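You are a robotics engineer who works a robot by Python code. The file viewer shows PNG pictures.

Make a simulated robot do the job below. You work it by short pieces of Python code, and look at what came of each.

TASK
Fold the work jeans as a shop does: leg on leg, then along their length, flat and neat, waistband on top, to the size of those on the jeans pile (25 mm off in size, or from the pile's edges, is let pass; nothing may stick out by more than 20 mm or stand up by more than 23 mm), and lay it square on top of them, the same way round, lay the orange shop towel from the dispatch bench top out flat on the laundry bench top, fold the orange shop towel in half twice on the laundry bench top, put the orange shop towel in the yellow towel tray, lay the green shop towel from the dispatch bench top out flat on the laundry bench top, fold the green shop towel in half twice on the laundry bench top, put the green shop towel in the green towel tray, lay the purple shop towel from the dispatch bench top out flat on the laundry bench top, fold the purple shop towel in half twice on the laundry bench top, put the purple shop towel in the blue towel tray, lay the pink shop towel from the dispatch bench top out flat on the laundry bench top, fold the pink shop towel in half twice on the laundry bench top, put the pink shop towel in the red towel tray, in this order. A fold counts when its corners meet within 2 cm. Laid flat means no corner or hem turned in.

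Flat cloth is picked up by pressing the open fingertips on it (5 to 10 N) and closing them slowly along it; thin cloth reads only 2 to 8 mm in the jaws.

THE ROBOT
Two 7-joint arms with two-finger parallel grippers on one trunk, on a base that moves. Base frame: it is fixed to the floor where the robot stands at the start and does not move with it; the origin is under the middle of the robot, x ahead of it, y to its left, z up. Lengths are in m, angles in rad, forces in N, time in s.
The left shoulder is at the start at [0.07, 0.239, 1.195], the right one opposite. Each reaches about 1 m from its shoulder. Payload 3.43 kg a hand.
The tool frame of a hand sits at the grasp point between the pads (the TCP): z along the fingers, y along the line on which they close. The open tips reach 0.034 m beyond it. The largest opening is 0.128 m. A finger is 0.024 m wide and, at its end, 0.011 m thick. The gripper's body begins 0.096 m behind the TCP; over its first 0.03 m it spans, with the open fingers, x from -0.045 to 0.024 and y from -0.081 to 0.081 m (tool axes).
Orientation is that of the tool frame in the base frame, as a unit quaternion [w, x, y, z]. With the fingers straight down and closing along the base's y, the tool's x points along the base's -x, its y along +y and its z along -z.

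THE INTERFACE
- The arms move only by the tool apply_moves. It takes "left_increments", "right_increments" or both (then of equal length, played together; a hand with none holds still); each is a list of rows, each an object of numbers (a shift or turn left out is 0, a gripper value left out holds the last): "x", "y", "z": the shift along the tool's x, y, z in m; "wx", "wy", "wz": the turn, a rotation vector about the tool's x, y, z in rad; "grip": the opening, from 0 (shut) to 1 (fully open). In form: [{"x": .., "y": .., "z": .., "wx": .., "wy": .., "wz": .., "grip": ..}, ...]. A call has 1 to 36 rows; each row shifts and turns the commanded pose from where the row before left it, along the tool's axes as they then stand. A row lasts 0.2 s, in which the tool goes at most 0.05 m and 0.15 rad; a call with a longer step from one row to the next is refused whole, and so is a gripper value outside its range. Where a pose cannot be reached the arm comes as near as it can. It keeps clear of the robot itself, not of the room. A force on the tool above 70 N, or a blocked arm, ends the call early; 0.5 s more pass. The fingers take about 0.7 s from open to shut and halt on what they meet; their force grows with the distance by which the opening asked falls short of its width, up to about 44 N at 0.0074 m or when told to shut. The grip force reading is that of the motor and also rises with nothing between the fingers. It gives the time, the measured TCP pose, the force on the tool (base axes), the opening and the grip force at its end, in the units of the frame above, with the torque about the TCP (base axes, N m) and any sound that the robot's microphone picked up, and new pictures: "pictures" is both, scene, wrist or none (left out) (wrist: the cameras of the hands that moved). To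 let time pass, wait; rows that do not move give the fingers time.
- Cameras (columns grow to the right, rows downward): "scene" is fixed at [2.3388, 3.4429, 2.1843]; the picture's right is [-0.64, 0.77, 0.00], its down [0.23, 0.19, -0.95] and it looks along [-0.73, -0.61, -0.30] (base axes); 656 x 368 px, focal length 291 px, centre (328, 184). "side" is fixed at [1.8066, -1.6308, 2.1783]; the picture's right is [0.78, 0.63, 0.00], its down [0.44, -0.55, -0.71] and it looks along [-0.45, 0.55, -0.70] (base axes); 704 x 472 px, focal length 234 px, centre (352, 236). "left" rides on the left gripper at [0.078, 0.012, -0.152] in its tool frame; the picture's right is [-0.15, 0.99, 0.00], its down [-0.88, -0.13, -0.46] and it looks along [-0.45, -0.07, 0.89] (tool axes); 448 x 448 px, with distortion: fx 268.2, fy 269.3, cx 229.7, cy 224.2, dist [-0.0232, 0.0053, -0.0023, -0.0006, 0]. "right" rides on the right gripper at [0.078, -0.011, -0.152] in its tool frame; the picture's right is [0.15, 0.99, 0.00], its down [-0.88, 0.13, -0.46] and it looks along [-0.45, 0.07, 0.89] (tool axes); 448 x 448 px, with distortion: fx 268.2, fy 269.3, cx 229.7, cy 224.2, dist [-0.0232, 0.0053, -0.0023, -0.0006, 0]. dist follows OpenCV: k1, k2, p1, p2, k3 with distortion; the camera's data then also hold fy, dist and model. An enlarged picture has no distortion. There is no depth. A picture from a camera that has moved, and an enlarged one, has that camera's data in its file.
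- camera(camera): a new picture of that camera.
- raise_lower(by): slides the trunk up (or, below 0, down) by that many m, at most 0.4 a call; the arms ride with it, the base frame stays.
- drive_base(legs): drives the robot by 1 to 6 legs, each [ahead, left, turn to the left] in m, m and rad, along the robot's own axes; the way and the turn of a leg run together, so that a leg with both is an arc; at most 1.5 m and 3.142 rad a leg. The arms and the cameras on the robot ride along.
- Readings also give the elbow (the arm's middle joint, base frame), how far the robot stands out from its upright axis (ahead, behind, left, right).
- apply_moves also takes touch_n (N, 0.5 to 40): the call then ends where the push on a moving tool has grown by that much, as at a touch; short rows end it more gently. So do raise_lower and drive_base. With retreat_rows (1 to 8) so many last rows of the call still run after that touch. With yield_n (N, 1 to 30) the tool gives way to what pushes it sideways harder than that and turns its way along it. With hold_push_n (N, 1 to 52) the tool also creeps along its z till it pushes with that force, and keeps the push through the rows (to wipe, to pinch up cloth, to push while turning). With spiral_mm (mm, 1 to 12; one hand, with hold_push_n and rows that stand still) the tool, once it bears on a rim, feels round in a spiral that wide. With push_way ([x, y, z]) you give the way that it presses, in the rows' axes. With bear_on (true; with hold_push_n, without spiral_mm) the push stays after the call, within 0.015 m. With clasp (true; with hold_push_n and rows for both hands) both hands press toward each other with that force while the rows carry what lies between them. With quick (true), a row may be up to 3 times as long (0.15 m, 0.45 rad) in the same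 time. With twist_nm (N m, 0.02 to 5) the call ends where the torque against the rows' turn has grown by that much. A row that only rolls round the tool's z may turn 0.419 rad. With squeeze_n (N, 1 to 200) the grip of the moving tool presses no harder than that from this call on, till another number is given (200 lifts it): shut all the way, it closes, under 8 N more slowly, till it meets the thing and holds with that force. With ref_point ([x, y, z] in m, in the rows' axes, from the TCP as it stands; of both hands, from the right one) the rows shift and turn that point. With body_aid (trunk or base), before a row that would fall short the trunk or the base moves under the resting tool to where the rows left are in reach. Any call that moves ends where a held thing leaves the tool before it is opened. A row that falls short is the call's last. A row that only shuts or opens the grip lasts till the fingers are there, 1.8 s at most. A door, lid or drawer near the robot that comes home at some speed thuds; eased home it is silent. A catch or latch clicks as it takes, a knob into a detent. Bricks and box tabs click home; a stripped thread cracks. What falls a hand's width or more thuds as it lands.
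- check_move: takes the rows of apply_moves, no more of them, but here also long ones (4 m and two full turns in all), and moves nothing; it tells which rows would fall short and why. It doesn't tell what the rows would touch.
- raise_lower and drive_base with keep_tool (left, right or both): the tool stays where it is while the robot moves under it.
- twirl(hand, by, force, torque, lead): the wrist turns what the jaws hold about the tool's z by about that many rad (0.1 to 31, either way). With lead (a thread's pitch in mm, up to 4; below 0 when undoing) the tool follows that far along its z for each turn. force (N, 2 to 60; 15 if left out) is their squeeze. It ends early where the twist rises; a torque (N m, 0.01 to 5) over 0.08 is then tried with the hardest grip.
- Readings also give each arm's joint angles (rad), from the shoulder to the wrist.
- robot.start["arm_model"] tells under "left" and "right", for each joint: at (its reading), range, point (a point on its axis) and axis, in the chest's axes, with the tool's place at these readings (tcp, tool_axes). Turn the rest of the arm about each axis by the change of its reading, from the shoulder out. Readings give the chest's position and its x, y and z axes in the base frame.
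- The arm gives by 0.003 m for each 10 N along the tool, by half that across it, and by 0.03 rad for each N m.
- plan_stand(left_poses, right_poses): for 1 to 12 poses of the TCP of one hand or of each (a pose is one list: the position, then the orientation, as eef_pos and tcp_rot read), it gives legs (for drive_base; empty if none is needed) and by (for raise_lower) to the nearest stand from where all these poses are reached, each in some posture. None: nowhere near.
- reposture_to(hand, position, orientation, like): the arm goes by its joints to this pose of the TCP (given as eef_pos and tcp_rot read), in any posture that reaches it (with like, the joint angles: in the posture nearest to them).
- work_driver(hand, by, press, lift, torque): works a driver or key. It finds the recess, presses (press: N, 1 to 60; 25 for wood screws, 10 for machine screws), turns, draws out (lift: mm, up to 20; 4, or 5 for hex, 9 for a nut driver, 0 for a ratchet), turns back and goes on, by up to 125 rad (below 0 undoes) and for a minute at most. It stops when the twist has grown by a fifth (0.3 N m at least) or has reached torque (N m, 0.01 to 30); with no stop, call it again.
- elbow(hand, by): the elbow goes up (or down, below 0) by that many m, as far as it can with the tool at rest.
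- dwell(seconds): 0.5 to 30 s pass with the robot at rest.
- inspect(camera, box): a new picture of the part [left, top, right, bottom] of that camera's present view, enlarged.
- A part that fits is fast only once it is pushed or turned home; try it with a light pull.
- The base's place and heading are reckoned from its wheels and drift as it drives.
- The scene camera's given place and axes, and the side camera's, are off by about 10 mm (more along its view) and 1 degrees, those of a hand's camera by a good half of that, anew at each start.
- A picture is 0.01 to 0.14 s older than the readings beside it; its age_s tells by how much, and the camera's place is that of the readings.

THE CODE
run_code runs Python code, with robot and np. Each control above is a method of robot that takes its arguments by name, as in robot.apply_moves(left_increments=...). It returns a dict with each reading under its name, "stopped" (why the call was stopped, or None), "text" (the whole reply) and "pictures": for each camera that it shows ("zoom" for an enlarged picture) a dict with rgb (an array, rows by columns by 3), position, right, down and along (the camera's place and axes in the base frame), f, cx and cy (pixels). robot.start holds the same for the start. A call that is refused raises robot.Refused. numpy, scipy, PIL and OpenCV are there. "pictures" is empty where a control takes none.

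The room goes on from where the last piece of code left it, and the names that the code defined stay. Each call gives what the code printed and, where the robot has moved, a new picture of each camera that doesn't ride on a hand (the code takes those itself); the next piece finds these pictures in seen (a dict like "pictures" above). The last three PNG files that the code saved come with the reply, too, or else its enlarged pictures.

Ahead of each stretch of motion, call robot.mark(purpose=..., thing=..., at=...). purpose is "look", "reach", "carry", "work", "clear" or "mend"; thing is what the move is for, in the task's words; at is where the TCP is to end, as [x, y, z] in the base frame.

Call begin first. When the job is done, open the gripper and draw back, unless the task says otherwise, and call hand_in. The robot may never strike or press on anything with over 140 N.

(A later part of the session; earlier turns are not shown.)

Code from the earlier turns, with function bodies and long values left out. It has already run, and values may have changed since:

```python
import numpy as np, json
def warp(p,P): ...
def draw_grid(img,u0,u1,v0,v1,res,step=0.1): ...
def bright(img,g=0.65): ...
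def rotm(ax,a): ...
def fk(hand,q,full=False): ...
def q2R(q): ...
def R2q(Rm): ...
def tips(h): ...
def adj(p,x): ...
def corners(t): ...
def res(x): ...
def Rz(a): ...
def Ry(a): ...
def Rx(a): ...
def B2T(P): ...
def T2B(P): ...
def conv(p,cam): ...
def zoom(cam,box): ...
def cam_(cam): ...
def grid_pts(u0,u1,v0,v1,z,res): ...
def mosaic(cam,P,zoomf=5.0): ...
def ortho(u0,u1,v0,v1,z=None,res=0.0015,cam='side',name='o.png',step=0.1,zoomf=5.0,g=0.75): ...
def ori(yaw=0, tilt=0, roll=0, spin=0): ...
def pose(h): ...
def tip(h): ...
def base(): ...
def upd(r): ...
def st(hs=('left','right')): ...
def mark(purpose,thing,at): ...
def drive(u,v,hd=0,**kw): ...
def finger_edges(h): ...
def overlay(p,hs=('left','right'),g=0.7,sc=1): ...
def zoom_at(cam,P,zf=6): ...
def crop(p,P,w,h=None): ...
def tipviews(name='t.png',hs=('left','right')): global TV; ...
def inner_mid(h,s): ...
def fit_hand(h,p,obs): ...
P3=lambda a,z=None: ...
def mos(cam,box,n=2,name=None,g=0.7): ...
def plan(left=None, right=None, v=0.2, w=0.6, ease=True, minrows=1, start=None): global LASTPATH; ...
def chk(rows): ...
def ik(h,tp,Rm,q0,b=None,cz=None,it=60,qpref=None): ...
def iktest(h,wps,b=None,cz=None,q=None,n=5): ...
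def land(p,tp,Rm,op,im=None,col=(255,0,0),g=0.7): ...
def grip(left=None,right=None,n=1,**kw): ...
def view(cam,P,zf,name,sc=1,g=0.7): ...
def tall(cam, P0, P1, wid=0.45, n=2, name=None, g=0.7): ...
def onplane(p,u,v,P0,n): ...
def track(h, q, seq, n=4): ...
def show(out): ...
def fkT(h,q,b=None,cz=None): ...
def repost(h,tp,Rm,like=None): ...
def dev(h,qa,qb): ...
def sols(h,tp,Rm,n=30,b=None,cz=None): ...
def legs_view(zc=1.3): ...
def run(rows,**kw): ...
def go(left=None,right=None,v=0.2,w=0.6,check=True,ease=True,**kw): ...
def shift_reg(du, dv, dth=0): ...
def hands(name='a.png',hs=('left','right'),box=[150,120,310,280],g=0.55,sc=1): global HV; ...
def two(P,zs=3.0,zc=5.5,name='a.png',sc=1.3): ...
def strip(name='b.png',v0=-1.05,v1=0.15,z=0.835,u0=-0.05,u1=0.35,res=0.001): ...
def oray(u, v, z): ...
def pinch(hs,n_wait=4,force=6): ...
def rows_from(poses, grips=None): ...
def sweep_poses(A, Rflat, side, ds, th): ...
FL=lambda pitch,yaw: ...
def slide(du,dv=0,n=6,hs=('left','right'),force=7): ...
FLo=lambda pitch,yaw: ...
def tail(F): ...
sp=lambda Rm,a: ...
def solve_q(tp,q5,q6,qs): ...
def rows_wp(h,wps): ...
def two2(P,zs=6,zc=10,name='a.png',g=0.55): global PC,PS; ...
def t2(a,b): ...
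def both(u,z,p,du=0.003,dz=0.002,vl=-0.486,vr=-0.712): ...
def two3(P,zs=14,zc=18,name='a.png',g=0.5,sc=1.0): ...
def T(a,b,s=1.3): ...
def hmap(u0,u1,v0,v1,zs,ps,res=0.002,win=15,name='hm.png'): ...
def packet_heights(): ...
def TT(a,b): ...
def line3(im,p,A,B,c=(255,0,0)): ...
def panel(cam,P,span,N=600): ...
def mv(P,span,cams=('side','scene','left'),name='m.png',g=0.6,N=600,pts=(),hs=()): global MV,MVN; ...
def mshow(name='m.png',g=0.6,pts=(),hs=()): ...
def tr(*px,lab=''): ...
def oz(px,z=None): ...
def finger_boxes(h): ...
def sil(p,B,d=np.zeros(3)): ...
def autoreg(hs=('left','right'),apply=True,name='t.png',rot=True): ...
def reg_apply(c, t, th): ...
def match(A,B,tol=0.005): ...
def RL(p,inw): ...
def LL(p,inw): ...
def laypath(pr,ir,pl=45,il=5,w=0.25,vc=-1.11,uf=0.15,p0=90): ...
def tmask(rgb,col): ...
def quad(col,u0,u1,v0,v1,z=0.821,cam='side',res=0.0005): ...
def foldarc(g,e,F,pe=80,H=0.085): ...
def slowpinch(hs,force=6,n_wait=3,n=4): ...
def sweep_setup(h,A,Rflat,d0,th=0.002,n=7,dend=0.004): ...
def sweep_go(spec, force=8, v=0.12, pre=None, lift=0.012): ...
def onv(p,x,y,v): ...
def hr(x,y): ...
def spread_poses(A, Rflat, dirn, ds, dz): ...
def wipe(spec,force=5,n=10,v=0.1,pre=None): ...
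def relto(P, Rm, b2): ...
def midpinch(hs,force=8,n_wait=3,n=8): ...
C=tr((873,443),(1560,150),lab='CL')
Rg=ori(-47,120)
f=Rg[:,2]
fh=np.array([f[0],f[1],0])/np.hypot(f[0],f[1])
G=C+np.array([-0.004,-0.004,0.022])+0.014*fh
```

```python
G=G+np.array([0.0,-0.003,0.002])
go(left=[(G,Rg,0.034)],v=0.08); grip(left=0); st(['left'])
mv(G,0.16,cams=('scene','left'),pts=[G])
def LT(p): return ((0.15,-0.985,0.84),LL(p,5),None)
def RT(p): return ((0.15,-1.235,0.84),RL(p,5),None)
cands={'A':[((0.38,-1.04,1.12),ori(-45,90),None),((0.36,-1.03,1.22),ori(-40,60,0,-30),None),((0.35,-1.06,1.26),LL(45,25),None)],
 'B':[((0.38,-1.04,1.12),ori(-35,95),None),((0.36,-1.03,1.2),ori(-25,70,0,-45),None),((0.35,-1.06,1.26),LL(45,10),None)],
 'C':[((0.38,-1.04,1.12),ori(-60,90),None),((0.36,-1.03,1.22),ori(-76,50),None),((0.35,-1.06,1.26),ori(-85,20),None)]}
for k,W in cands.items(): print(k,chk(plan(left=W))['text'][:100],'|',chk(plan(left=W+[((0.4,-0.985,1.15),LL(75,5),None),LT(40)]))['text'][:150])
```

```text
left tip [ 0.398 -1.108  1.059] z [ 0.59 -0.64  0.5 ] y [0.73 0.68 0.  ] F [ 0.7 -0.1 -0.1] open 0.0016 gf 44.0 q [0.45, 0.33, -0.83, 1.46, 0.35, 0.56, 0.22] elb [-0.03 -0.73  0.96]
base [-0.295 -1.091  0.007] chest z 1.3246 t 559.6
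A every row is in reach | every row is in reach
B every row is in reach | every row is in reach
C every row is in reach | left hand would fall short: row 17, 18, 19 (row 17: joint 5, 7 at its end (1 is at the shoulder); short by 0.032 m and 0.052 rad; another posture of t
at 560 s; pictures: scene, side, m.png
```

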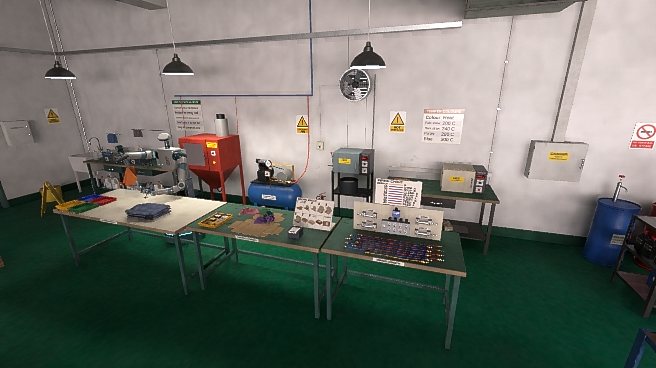

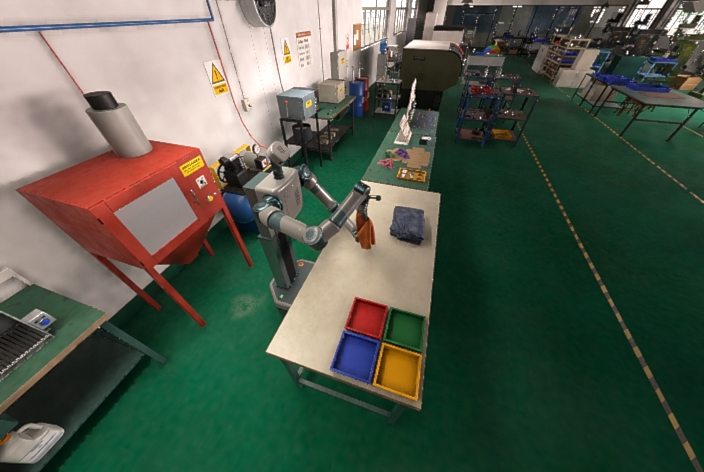

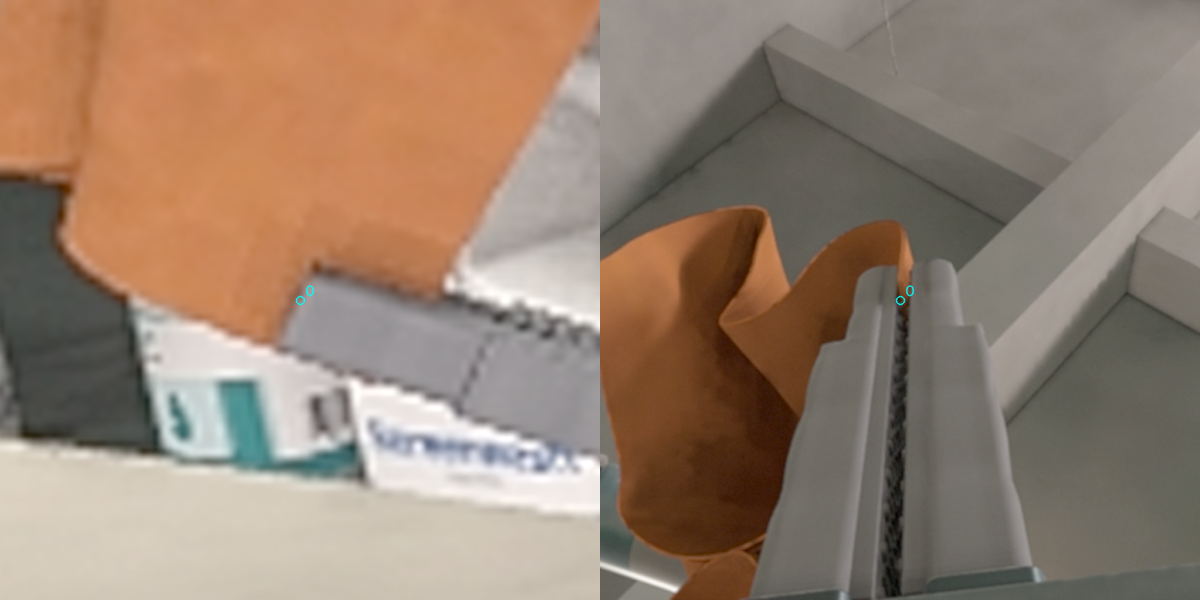

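```python
L1=[((0.385,-1.04,1.12),ori(-45,90),None),((0.365,-1.02,1.21),ori(-40,60,0,-30),None),((0.35,-1.04,1.26),LL(50,20),None)]
R1=[((0.34,-1.16,1.25),Rx(np.radians(30))@ori(170),None),((0.345,-1.19,1.2),Rx(np.radians(40))@ori(150),None),((0.35,-1.2,1.15),Rx(np.radians(50))@ori(125),None)]
L2=[(None,None,None),((0.35,-1.06,1.265),LL(60,10),None),((0.35,-1.07,1.27),LL(65,5),None)]
R2=[((0.35,-1.205,1.148),Rx(np.radians(52))@ori(120),0.04),((0.30,-1.29,1.08),ori(75,72),0.04),((0.25,-1.29,1.03),ori(58,95),0.04)]
print(chk(plan(left=L1+L2,right=R1+R2))['text'])
go(left=L1,right=R1,v=0.16,w=0.7); go(left=L2,right=R2,v=0.16,w=0.7)
st()
mv((0.35,-1.09,1.07),0.48,cams=('side','scene','right'))
```

```text
every row is in reach
left tip [ 0.347 -1.07   1.272] z [ 0.43 -0.09 -0.9 ] y [ 0.9  -0.    0.43] F [-0.3  0.8 -0.6] open 0.0016 gf 44.5 q [1.75, 0.35, -1.28, 1.8, 1.38, -1.73, -0.19] elb [ 0.17 -0.73  1.41]
right tip [ 0.248 -1.289  1.028] z [0.53 0.85 0.09] y [-0.85  0.53 -0.  ] F [ 0.4  0.4 -0.2] open 0.0401 gf 0.0 q [-0.02, 0.91, -0.37, 1.93, -0.46, 0.52, 1.27] elb [-0.2  -1.66  1.05]
base [-0.295 -1.091  0.007] chest z 1.3249 t 569.3
at 570 s; pictures: scene, side, m.png
```

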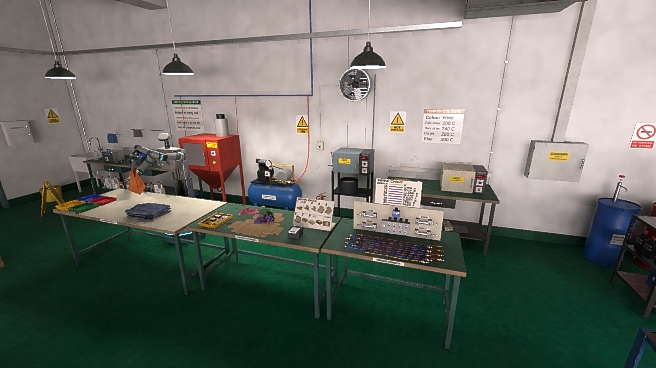

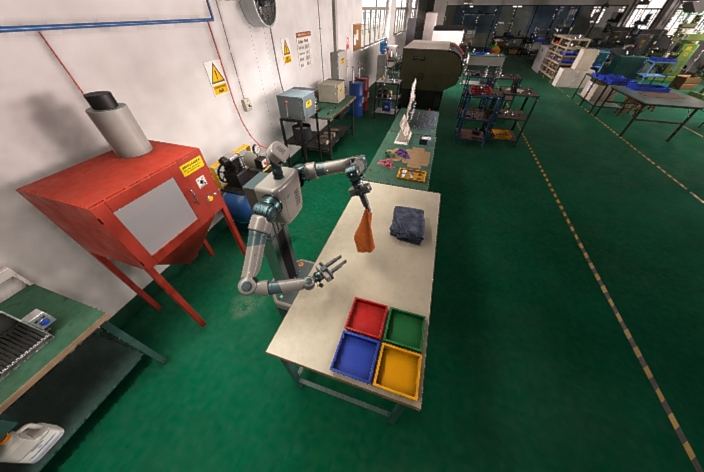

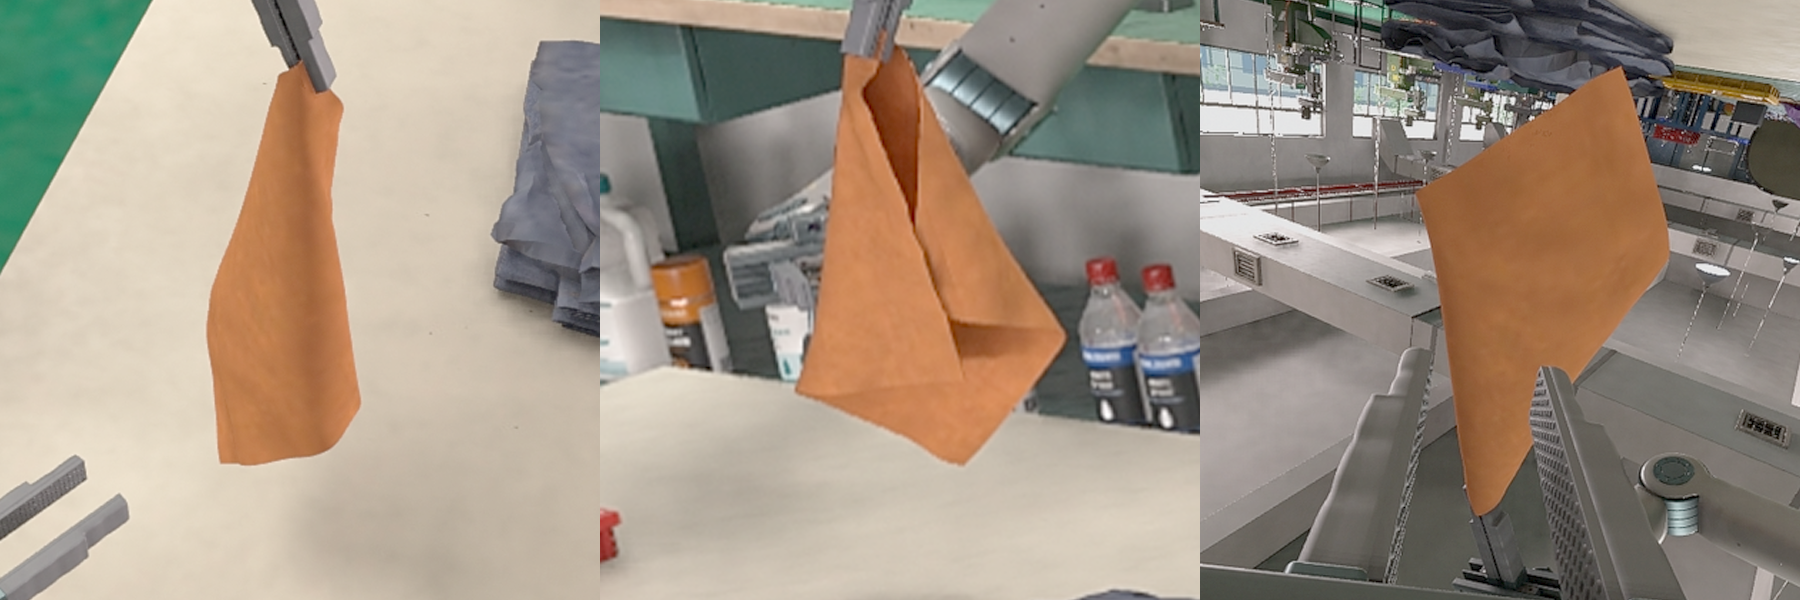

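```python
SP=lambda a: Rz(np.radians(a))
def LS(p,inw,spin): return LL(p,0)@Ry(-np.radians(inw))@SP(spin)
for sg in (1,-1):
  for inw in (20,35,50):
    W=[((0.35,-1.05,1.27),LS(85,inw*0.5,sg*60),None),((0.35,-1.04,1.27),LS(90,inw*0.8,sg*120),None),((0.35,-1.03,1.27),LS(90,inw,sg*180),None)]
    W2=[((0.3,-0.985,1.14),LS(90,50,sg*180),None),((0.17,-0.985,1.09),LS(90,50,sg*180),None),((0.33,-0.985,0.95),LS(90,50,sg*180),None),((0.19,-0.985,0.84),LS(72,50,sg*180),None)]
    print(sg,inw,chk(plan(left=W))['text'][:90],'|',chk(plan(left=W+W2))['text'][:130])
```

```text
1 20 left hand would fall short: row 23, 24, 25, 26, 27, 28 (row 23: joint 7 at its end (1 is a | left hand would fall short: row 13, 14, 15, 16, 17, 18, 19, 20, 21, 22, 23, 24, 25, 26 (row 13: joint 7 at its end (1 is at the sh
1 35 left hand would fall short: row 23, 24, 25, 26, 27, 28 (row 23: joint 7 at its end (1 is a | left hand would fall short: row 13, 14, 15, 16, 17, 18, 19, 20, 21, 22, 23, 24, 25, 26 (row 13: joint 7 at its end (1 is at the sh
1 50 left hand would fall short: row 23, 24, 25, 26, 27, 28 (row 23: joint 7 at its end (1 is a | left hand would fall short: row 13, 14, 15, 16, 17, 18, 19, 20, 21, 22, 23, 24, 25, 26 (row 13: joint 7 at its end (1 is at the sh
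-1 20 every row is in reach | every row is in reach
-1 35 every row is in reach | every row is in reach
-1 50 every row is in reach | every row is in reach
at 573 s; pictures: scene, side
```

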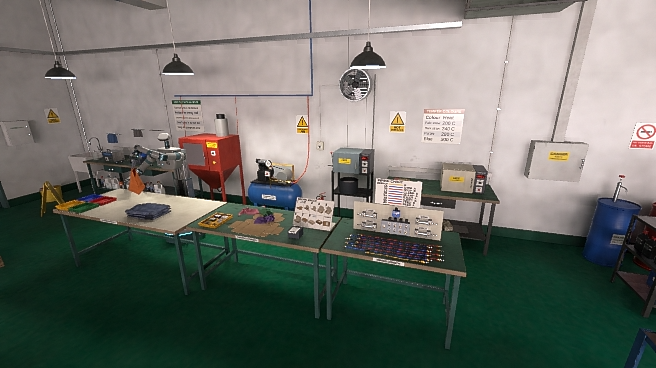

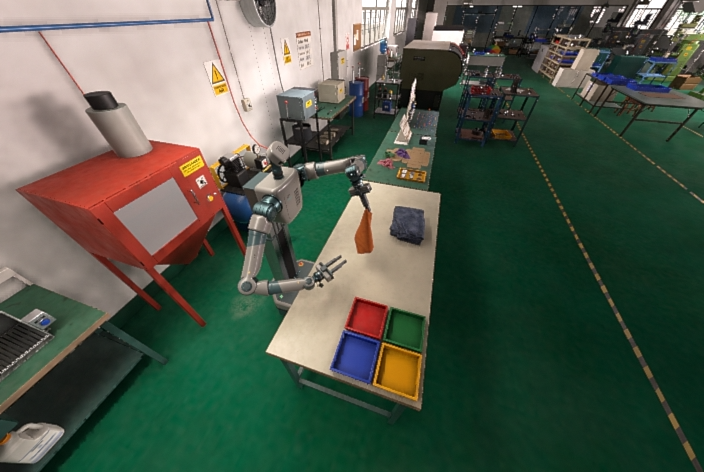

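```python
go(left=[((0.35,-1.05,1.27),LS(85,15,-60),None),((0.35,-1.04,1.27),LS(90,28,-120),None),((0.35,-1.04,1.27),LS(90,38,-180),None)],v=0.15,w=0.75)
st(['left'])
mv((0.35,-1.06,1.07),0.48,cams=('side','scene','right'))
```

```text
left tip [ 0.35  -1.038  1.269] z [ 0.   -0.62 -0.78] y [-1.   -0.01  0.  ] F [-0.4  0.1 -0.5] open 0.0016 gf 44.0 q [1.63, 0.6, -1.23, 1.54, 1.98, -1.39, 2.58] elb [ 0.14 -0.63  1.36]
base [-0.295 -1.091  0.007] chest z 1.3257 t 578.9
at 580 s; pictures: scene, side, m.png
```

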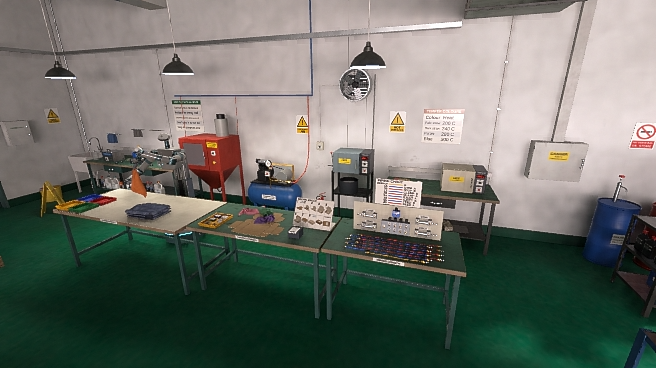

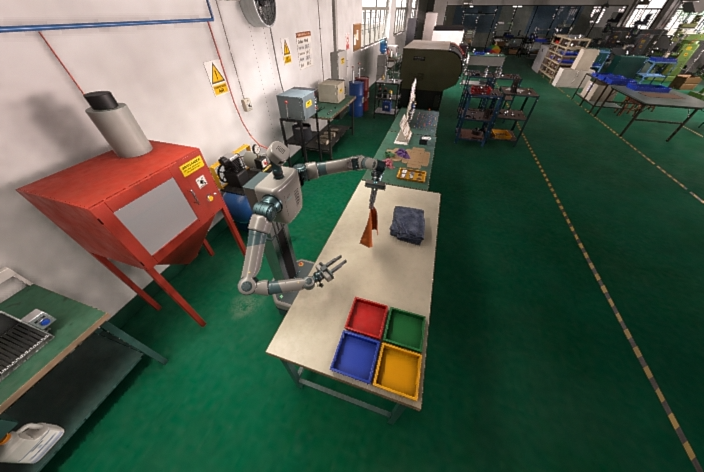

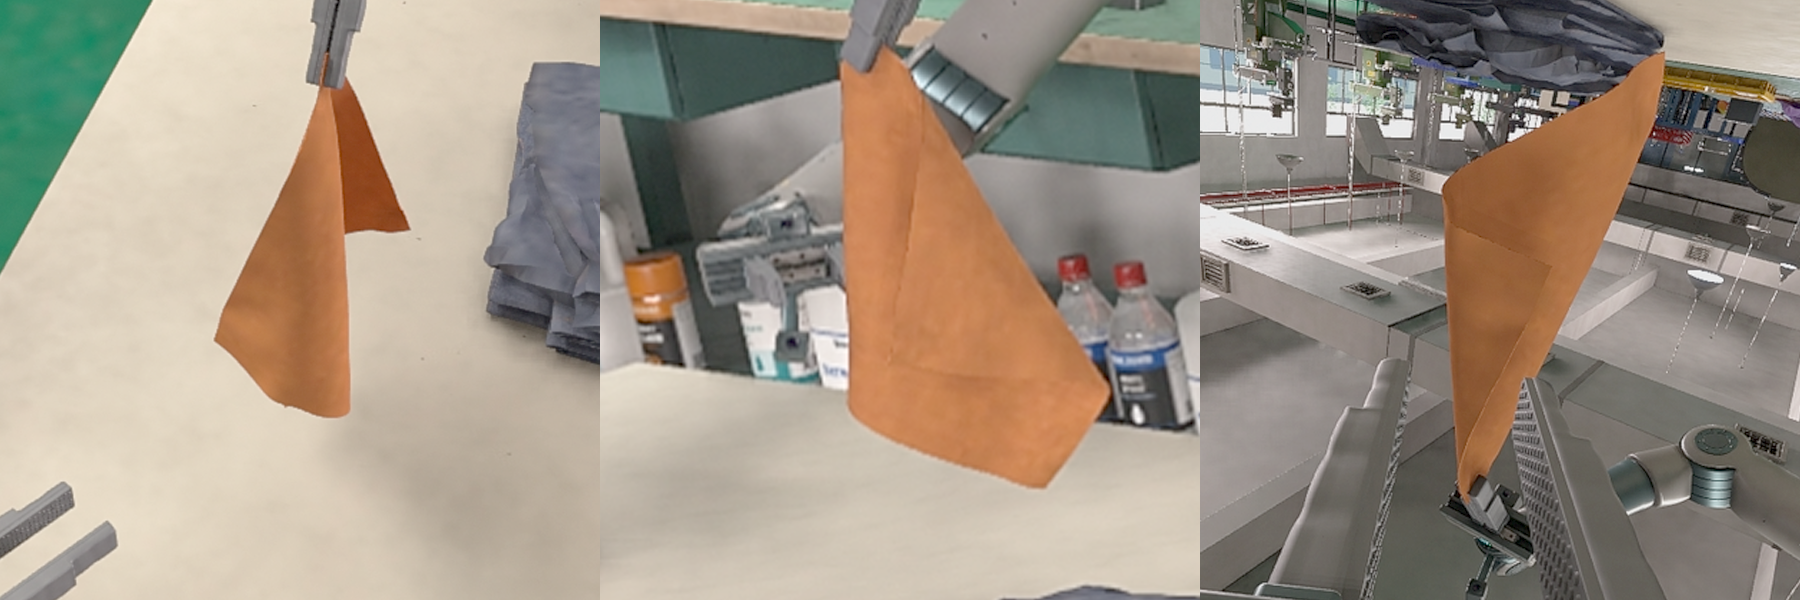

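```python
c1=tr((215,340),(1550,268),lab='e1 corner'); c2=tr((410,230),(888,365),lab='e2 corner'); tr((345,410),(850,410),(1443,190),lab='right fold'); tr((1045,488),(1663,52),lab='lowest')
match(dict(A=(345,232),B=(375,230)),dict(a=(1108,385),b=(1000,375),c=(950,370)),0.012)
```

```text
e1 corner [ 0.295 -1.09   1.029] [0.0084, 0.0084]
e2 corner [ 0.428 -0.959  1.063] [0.0168, 0.0168]
right fold [ 0.397 -1.088  0.991] [0.0044, 0.0062, 0.0056]
lowest [ 0.289 -1.024  0.892] [0.0007, 0.0007]
A b [ 0.364 -0.936  1.031] 0.0098 d to L 0.259 R 0.371
B b [ 0.383 -0.922  1.033] 0.0029 d to L 0.265 R 0.391
at 580 s; pictures: none, as the robot has not moved
```

```python
mv((0.35,-1.04,1.03),0.34,cams=('side','scene','right'))
```

```text
at 583 s; pictures: m.png
```

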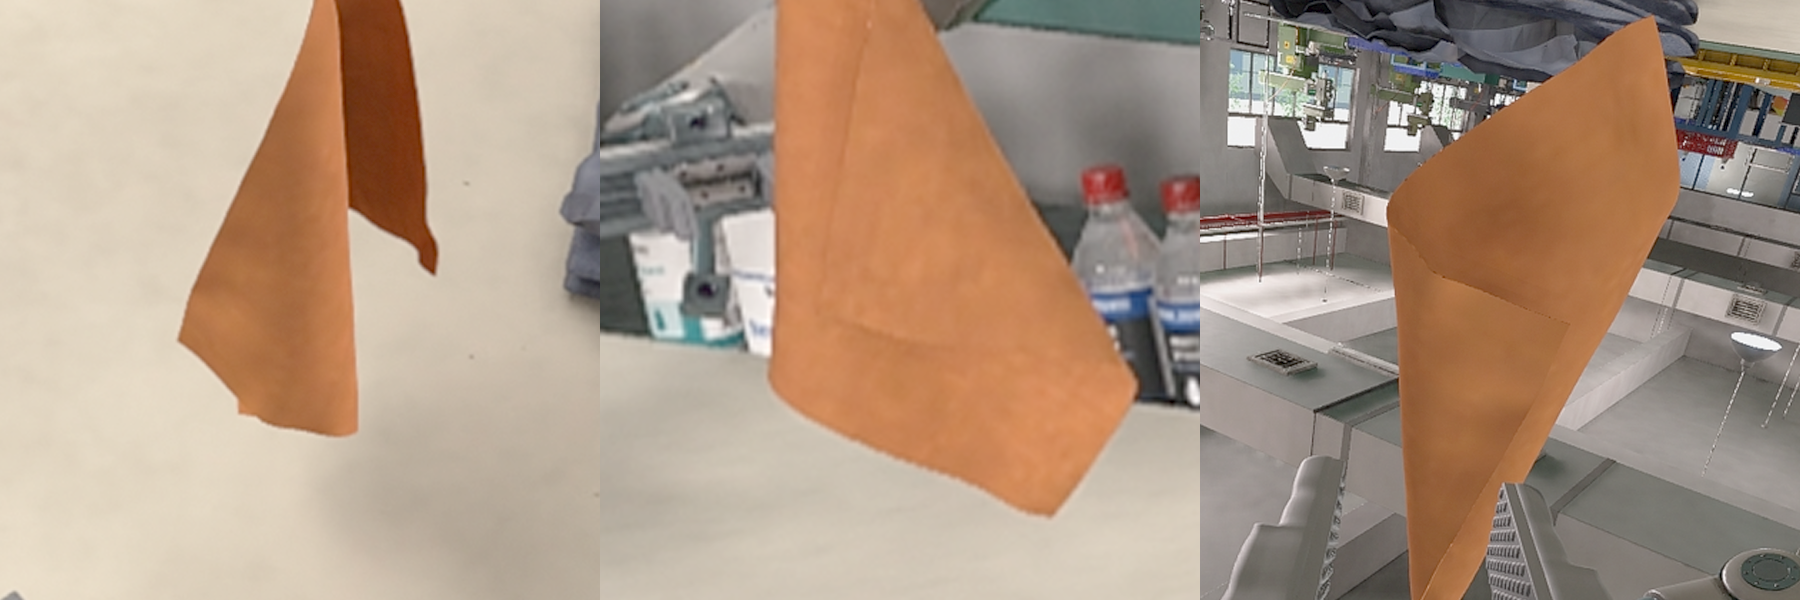

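```python
c1=tr((178,340),(1568,325),lab='e1 corner'); c2=tr((436,275),(815,315),lab='e2 corner'); tr((355,432),(770,385),(1388,208),lab='right fold'); tr((1052,517),(1651,16),lab='lowest'); tr((1137,385),(1678,195),lab='left fold')
match(dict(A=(350,208),B=(415,245)),dict(a=(1137,385),b=(1000,355),c=(880,335)),0.012)
```

```text
e1 corner [ 0.292 -1.084  1.022] [0.0004, 0.0004]
e2 corner [ 0.421 -1.013  1.046] [0.0005, 0.0005]
right fold [ 0.398 -1.092  0.989] [0.0001, 0.0007, 0.0007]
lowest [ 0.317 -1.004  0.889] [0.0017, 0.0017]
left fold [ 0.293 -0.945  0.967] [0.002, 0.002]
A a [ 0.34  -0.897  0.983] 0.0092 d to L 0.319 R 0.405
A b [ 0.361 -0.947  1.015] 0.0072 d to L 0.270 R 0.359
B c [ 0.405 -0.983  1.035] 0.0029 d to L 0.247 R 0.343
at 583 s; pictures: none, as the robot has not moved
```

```python
RH=Rz(np.radians(-40))@LS(90,30,-165)
go(left=[((0.30,-1.03,1.275),RH,None)],right=[((0.26,-1.24,1.04),ori(60,98),0.03)],v=0.1,w=0.45)
import time
def settle(t=2.5): time.sleep(t); 
st()
```

```text
left tip [ 0.302 -1.031  1.277] z [-0.32 -0.38 -0.87] y [-0.6   0.79 -0.13] F [ 0.8 -0.1 -0.7] open 0.0016 gf 43.6 q [1.66, 0.42, -1.18, 1.33, 2.07, -1.83, 1.71] elb [ 0.17 -0.7   1.37]
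right tip [ 0.262 -1.24   1.04 ] z [0.5  0.85 0.14] y [-0.86  0.51  0.  ] F [-0.3 -0.1 -0.4] open 0.0309 gf 0.1 q [0.08, 0.83, -0.46, 1.92, -0.49, 0.49, 1.29] elb [-0.17 -1.63  1.03]
base [-0.295 -1.091  0.007] chest z 1.3271 t 589.1
at 589 s; pictures: scene, side
```

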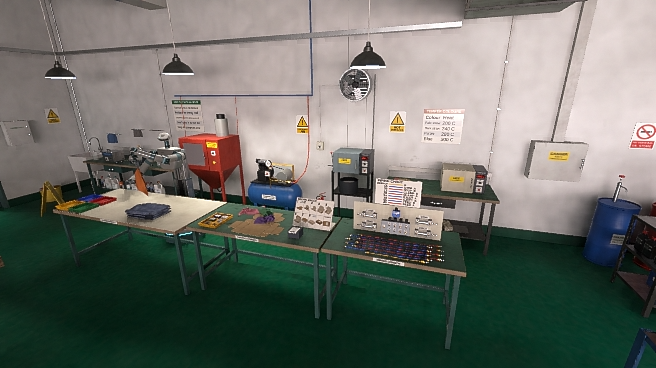

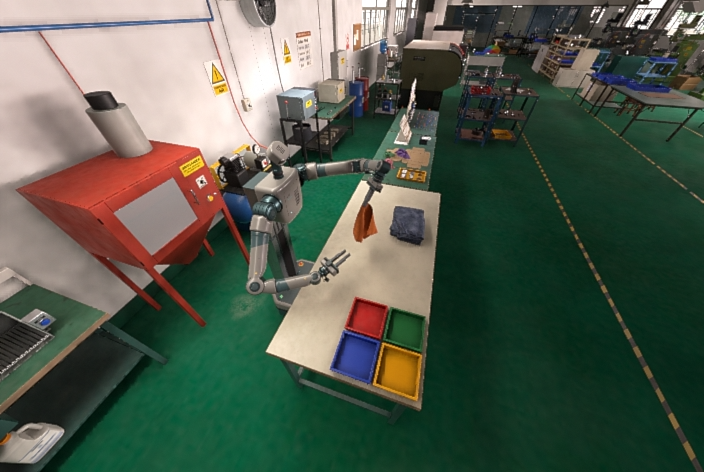

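```python
mv((0.33,-1.07,1.04),0.3,cams=('side','scene','right'))
```

```text
at 591 s; pictures: m.png
```

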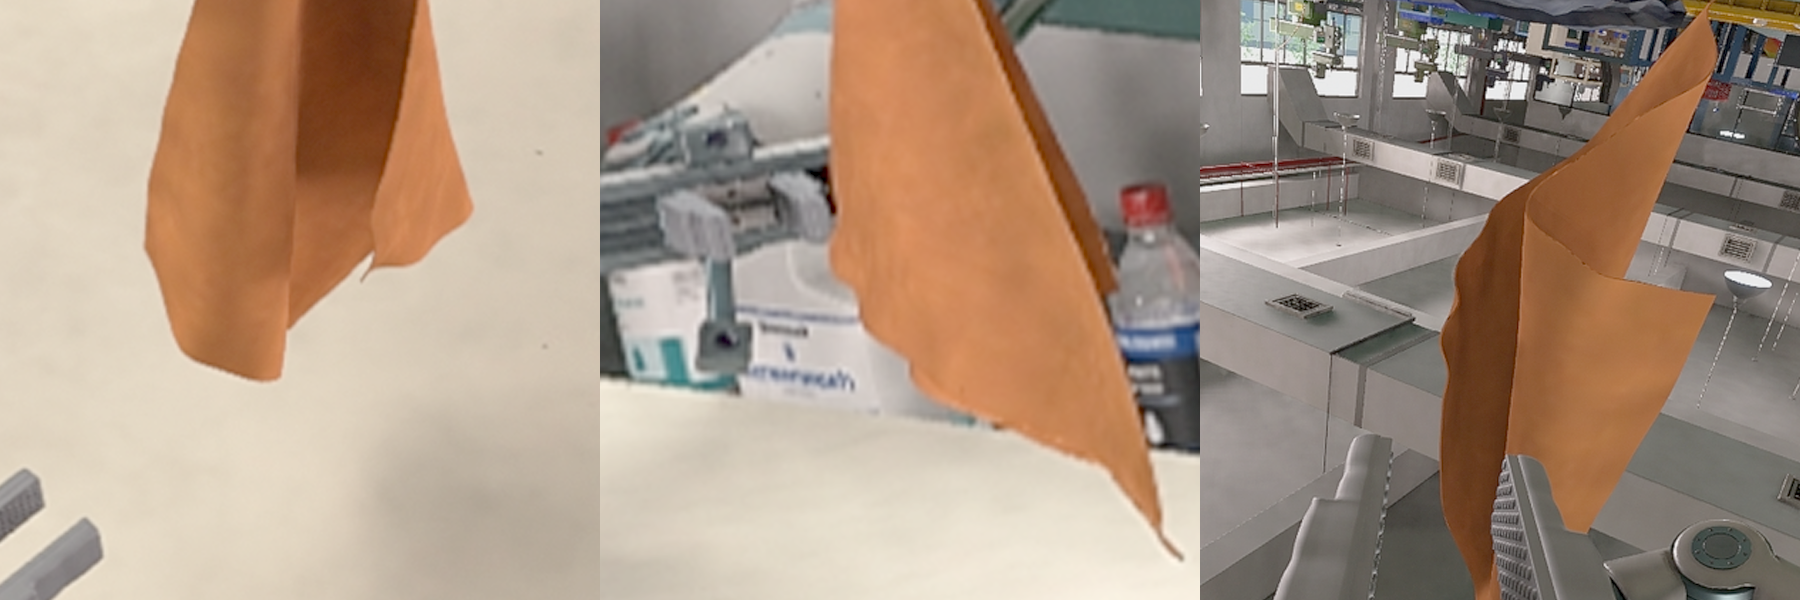

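```python
C=tr((361,282),(1457,262),lab='corner'); tr((361,282),(833,262),lab='corner s')
mv(C+[0,0.01,0.01],0.1,cams=('side','scene','right'),pts=[C])
```

```text
corner [ 0.361 -1.05   1.037] [0.0066, 0.0066]
corner s [ 0.36  -1.073  1.067] [0.0023, 0.0023]
at 591 s; pictures: m.png
```

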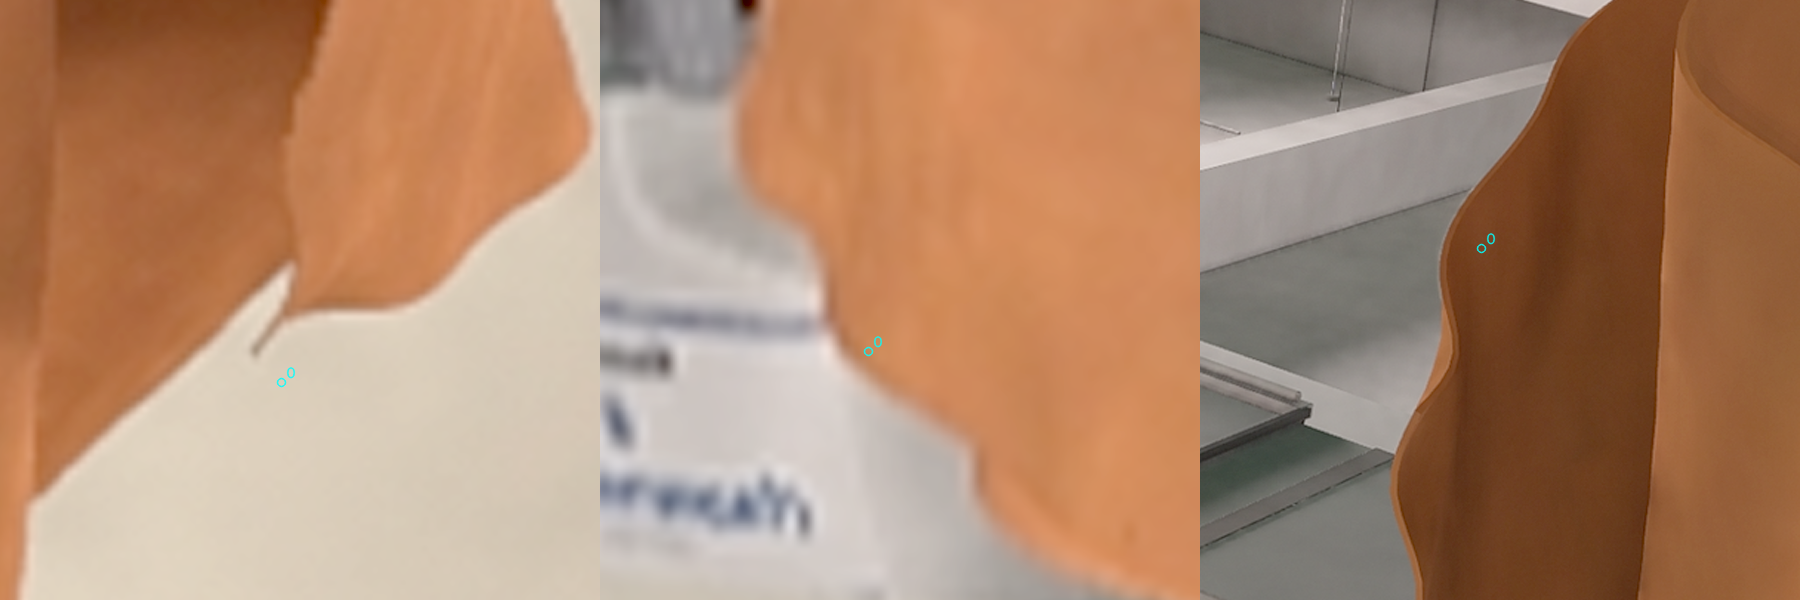

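```python
C=tr((253,355),(1420,410),lab='corner'); tr((253,355),(745,180),lab='s'); tr((420,300),(1443,265),lab='hem'); tr((290,160),(1395,480),lab='hem up')
Rg=ori(60,105); f=Rg[:,2]; fh=np.array([f[0],f[1],0])/np.hypot(f[0],f[1]); G=C+0.027*fh+np.array([0,0,0.011])
go(right=[(G-0.12*f+[0,0,0.008],ori(60,102),0.03),(G-0.06*f,Rg,0.03)],v=0.14)
st(['right'])
mv(G,0.14,cams=('side','scene','right'),pts=[G,C],hs=('right',))
```

```text
corner [ 0.359 -1.067  1.059] [0.0006, 0.0006]
s [ 0.36  -1.072  1.064] [0.0006, 0.0006]
hem [ 0.379 -1.032  1.046] [0.0016, 0.0016]
hem up [ 0.365 -1.049  1.082] [0.0063, 0.0063]
right tip [ 0.344 -1.095  1.056] z [0.48 0.84 0.25] y [-0.87  0.5  -0.  ] F [-0.6 -0.2  0.7] open 0.0309 gf 0.1 q [0.36, 0.5, -0.67, 1.72, -0.56, 0.4, 1.25] elb [-0.07 -1.52  0.97]
base [-0.295 -1.091  0.007] chest z 1.3274 t 592.8
at 593 s; pictures: scene, side, m.png
```

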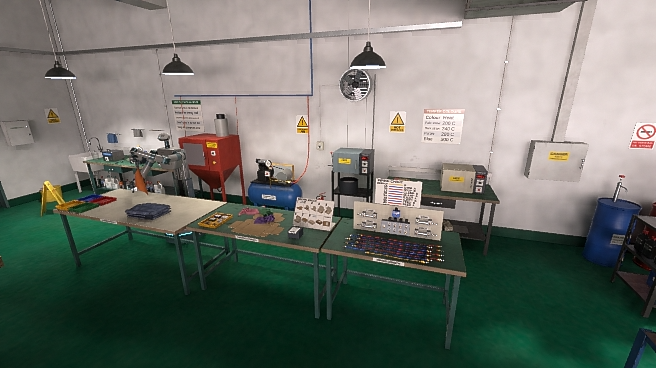

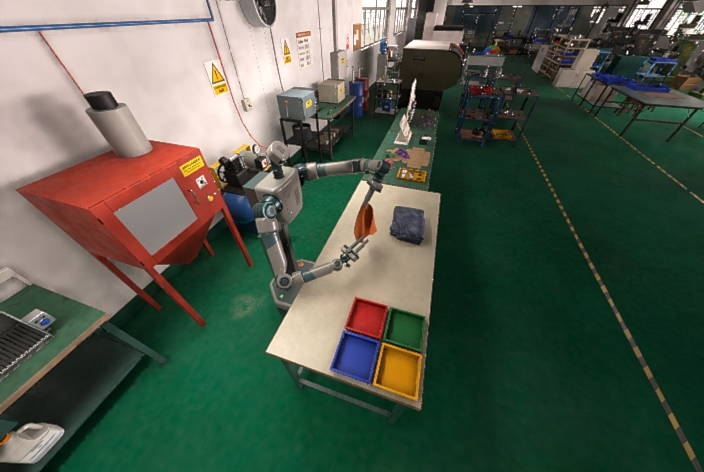

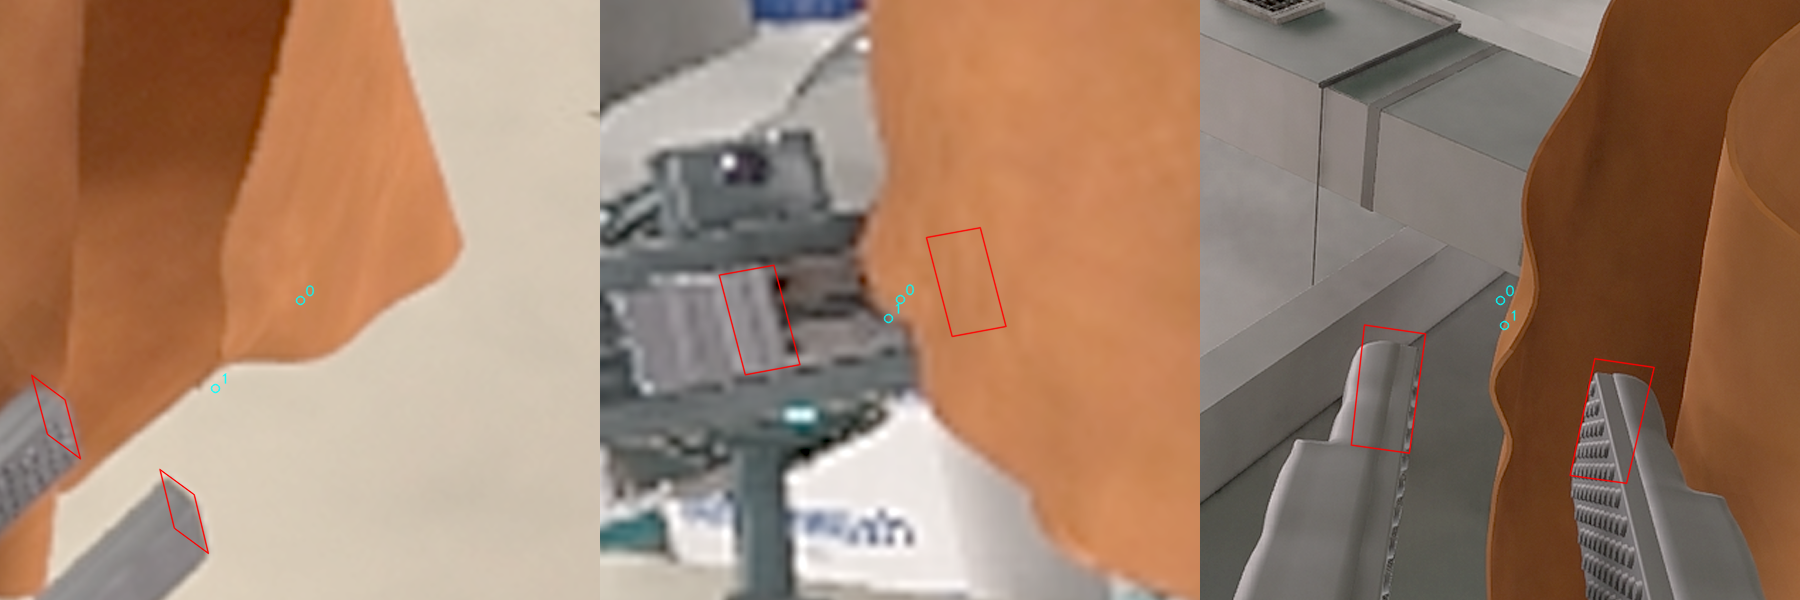

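```python
C=tr((198,387),(1493,372),lab='corner'); G=C+0.028*fh+np.array([0,0,0.008])
go(right=[(G,Rg,0.028)],v=0.08); grip(right=0); st(['right'])
mv(G,0.14,cams=('side','scene','right'),pts=[G,C])
Lp=[((0.32,-1.02,1.26),Rz(np.radians(-25))@LS(90,22,-120),None),((0.33,-1.0,1.225),Rz(np.radians(-10))@LS(88,14,-65),None),((0.33,-0.99,1.16),LS(80,5,0),None)]
for k,Rp in {'A':[((0.35,-1.10,1.08),ori(45,92),None),((0.335,-1.17,1.11),ori(35,65,0,35),None),((0.33,-1.225,1.16),RL(70,5),None)],
          'B':[((0.35,-1.10,1.08),ori(35,98),None),((0.335,-1.17,1.11),ori(20,70,0,45),None),((0.33,-1.225,1.16),RL(70,5),None)],
          'C':[((0.35,-1.10,1.08),ori(50,85),None),((0.335,-1.17,1.11),ori(55,55,0,15),None),((0.33,-1.225,1.16),RL(70,5),None)]}.items():
    print(k,chk(plan(left=Lp,right=Rp))['text'][:100],'|',chk(plan(right=Rp+[RT(40)]))['text'][:150])
```

```text
corner [ 0.357 -1.074  1.065] [0.0001, 0.0001]
right tip [ 0.37  -1.047  1.072] z [0.49 0.83 0.26] y [-0.86  0.51 -0.  ] F [-0.2 -0.8  0.6] open 0.0021 gf 43.6 q [0.44, 0.41, -0.71, 1.67, -0.64, 0.34, 1.3] elb [-0.03 -1.48  0.97]
base [-0.295 -1.091  0.007] chest z 1.3262 t 595.5
A every row is in reach | every row is in reach
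B every row is in reach | every row is in reach
C every row is in reach | every row is in reach
at 596 s; pictures: scene, side, m.png
```

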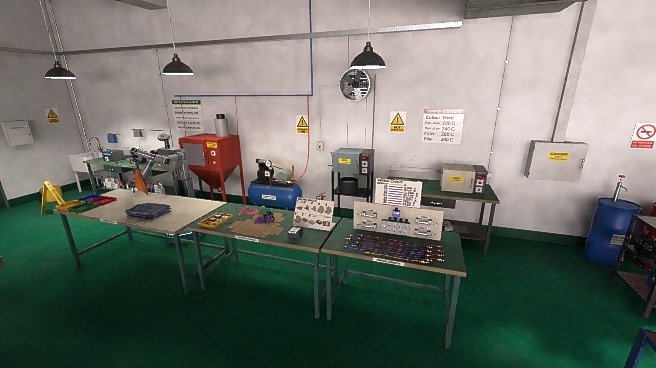

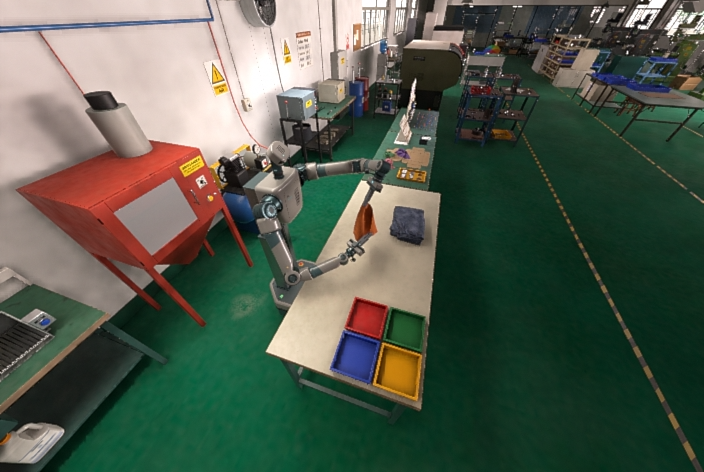

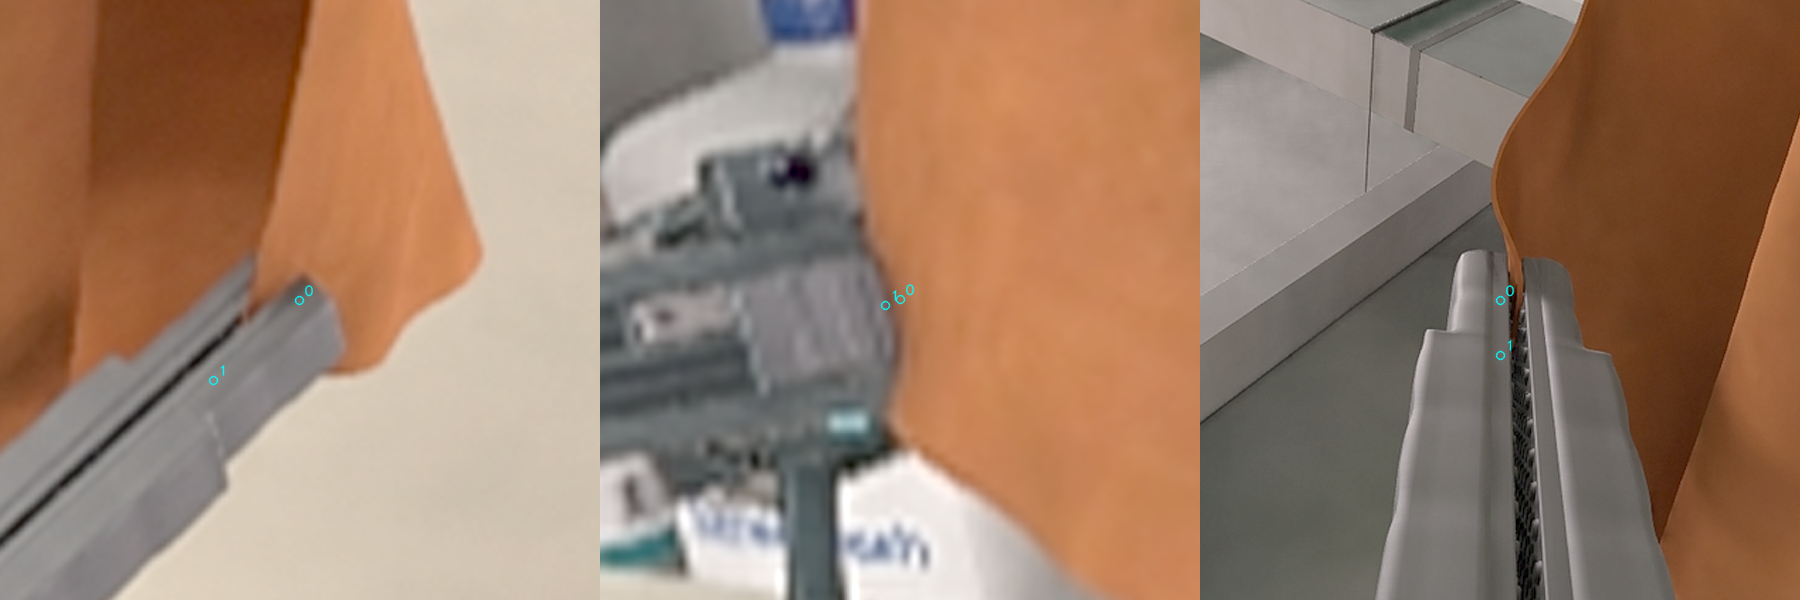

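```python
Rp=[((0.35,-1.10,1.08),ori(45,92),None),((0.335,-1.17,1.11),ori(35,65,0,35),None),((0.33,-1.225,1.16),RL(75,10),None)]
go(left=Lp,right=Rp,v=0.15,w=0.65); st()
mv((0.33,-1.11,1.04),0.42,cams=('side','scene'))
```

```text
left tip [ 0.328 -0.989  1.16 ] z [ 0.17 -0.08 -0.98] y [0.99 0.   0.17] F [ 0.9 -0.2 -0.4] open 0.0016 gf 44.3 q [1.57, 0.52, -1.29, 1.81, 1.5, -1.71, -0.31] elb [ 0.16 -0.66  1.34]
right tip [ 0.331 -1.226  1.16 ] z [ 0.25  0.18 -0.95] y [-0.97 -0.   -0.26] F [-0.4 -1.  -0.1] open 0.0021 gf 43.6 q [1.81, 0.7, -1.63, 1.93, 1.58, -1.34, -0.35] elb [ 0.11 -1.58  1.4 ]
base [-0.295 -1.091  0.007] chest z 1.3239 t 602.1
at 602 s; pictures: scene, side, m.png
```

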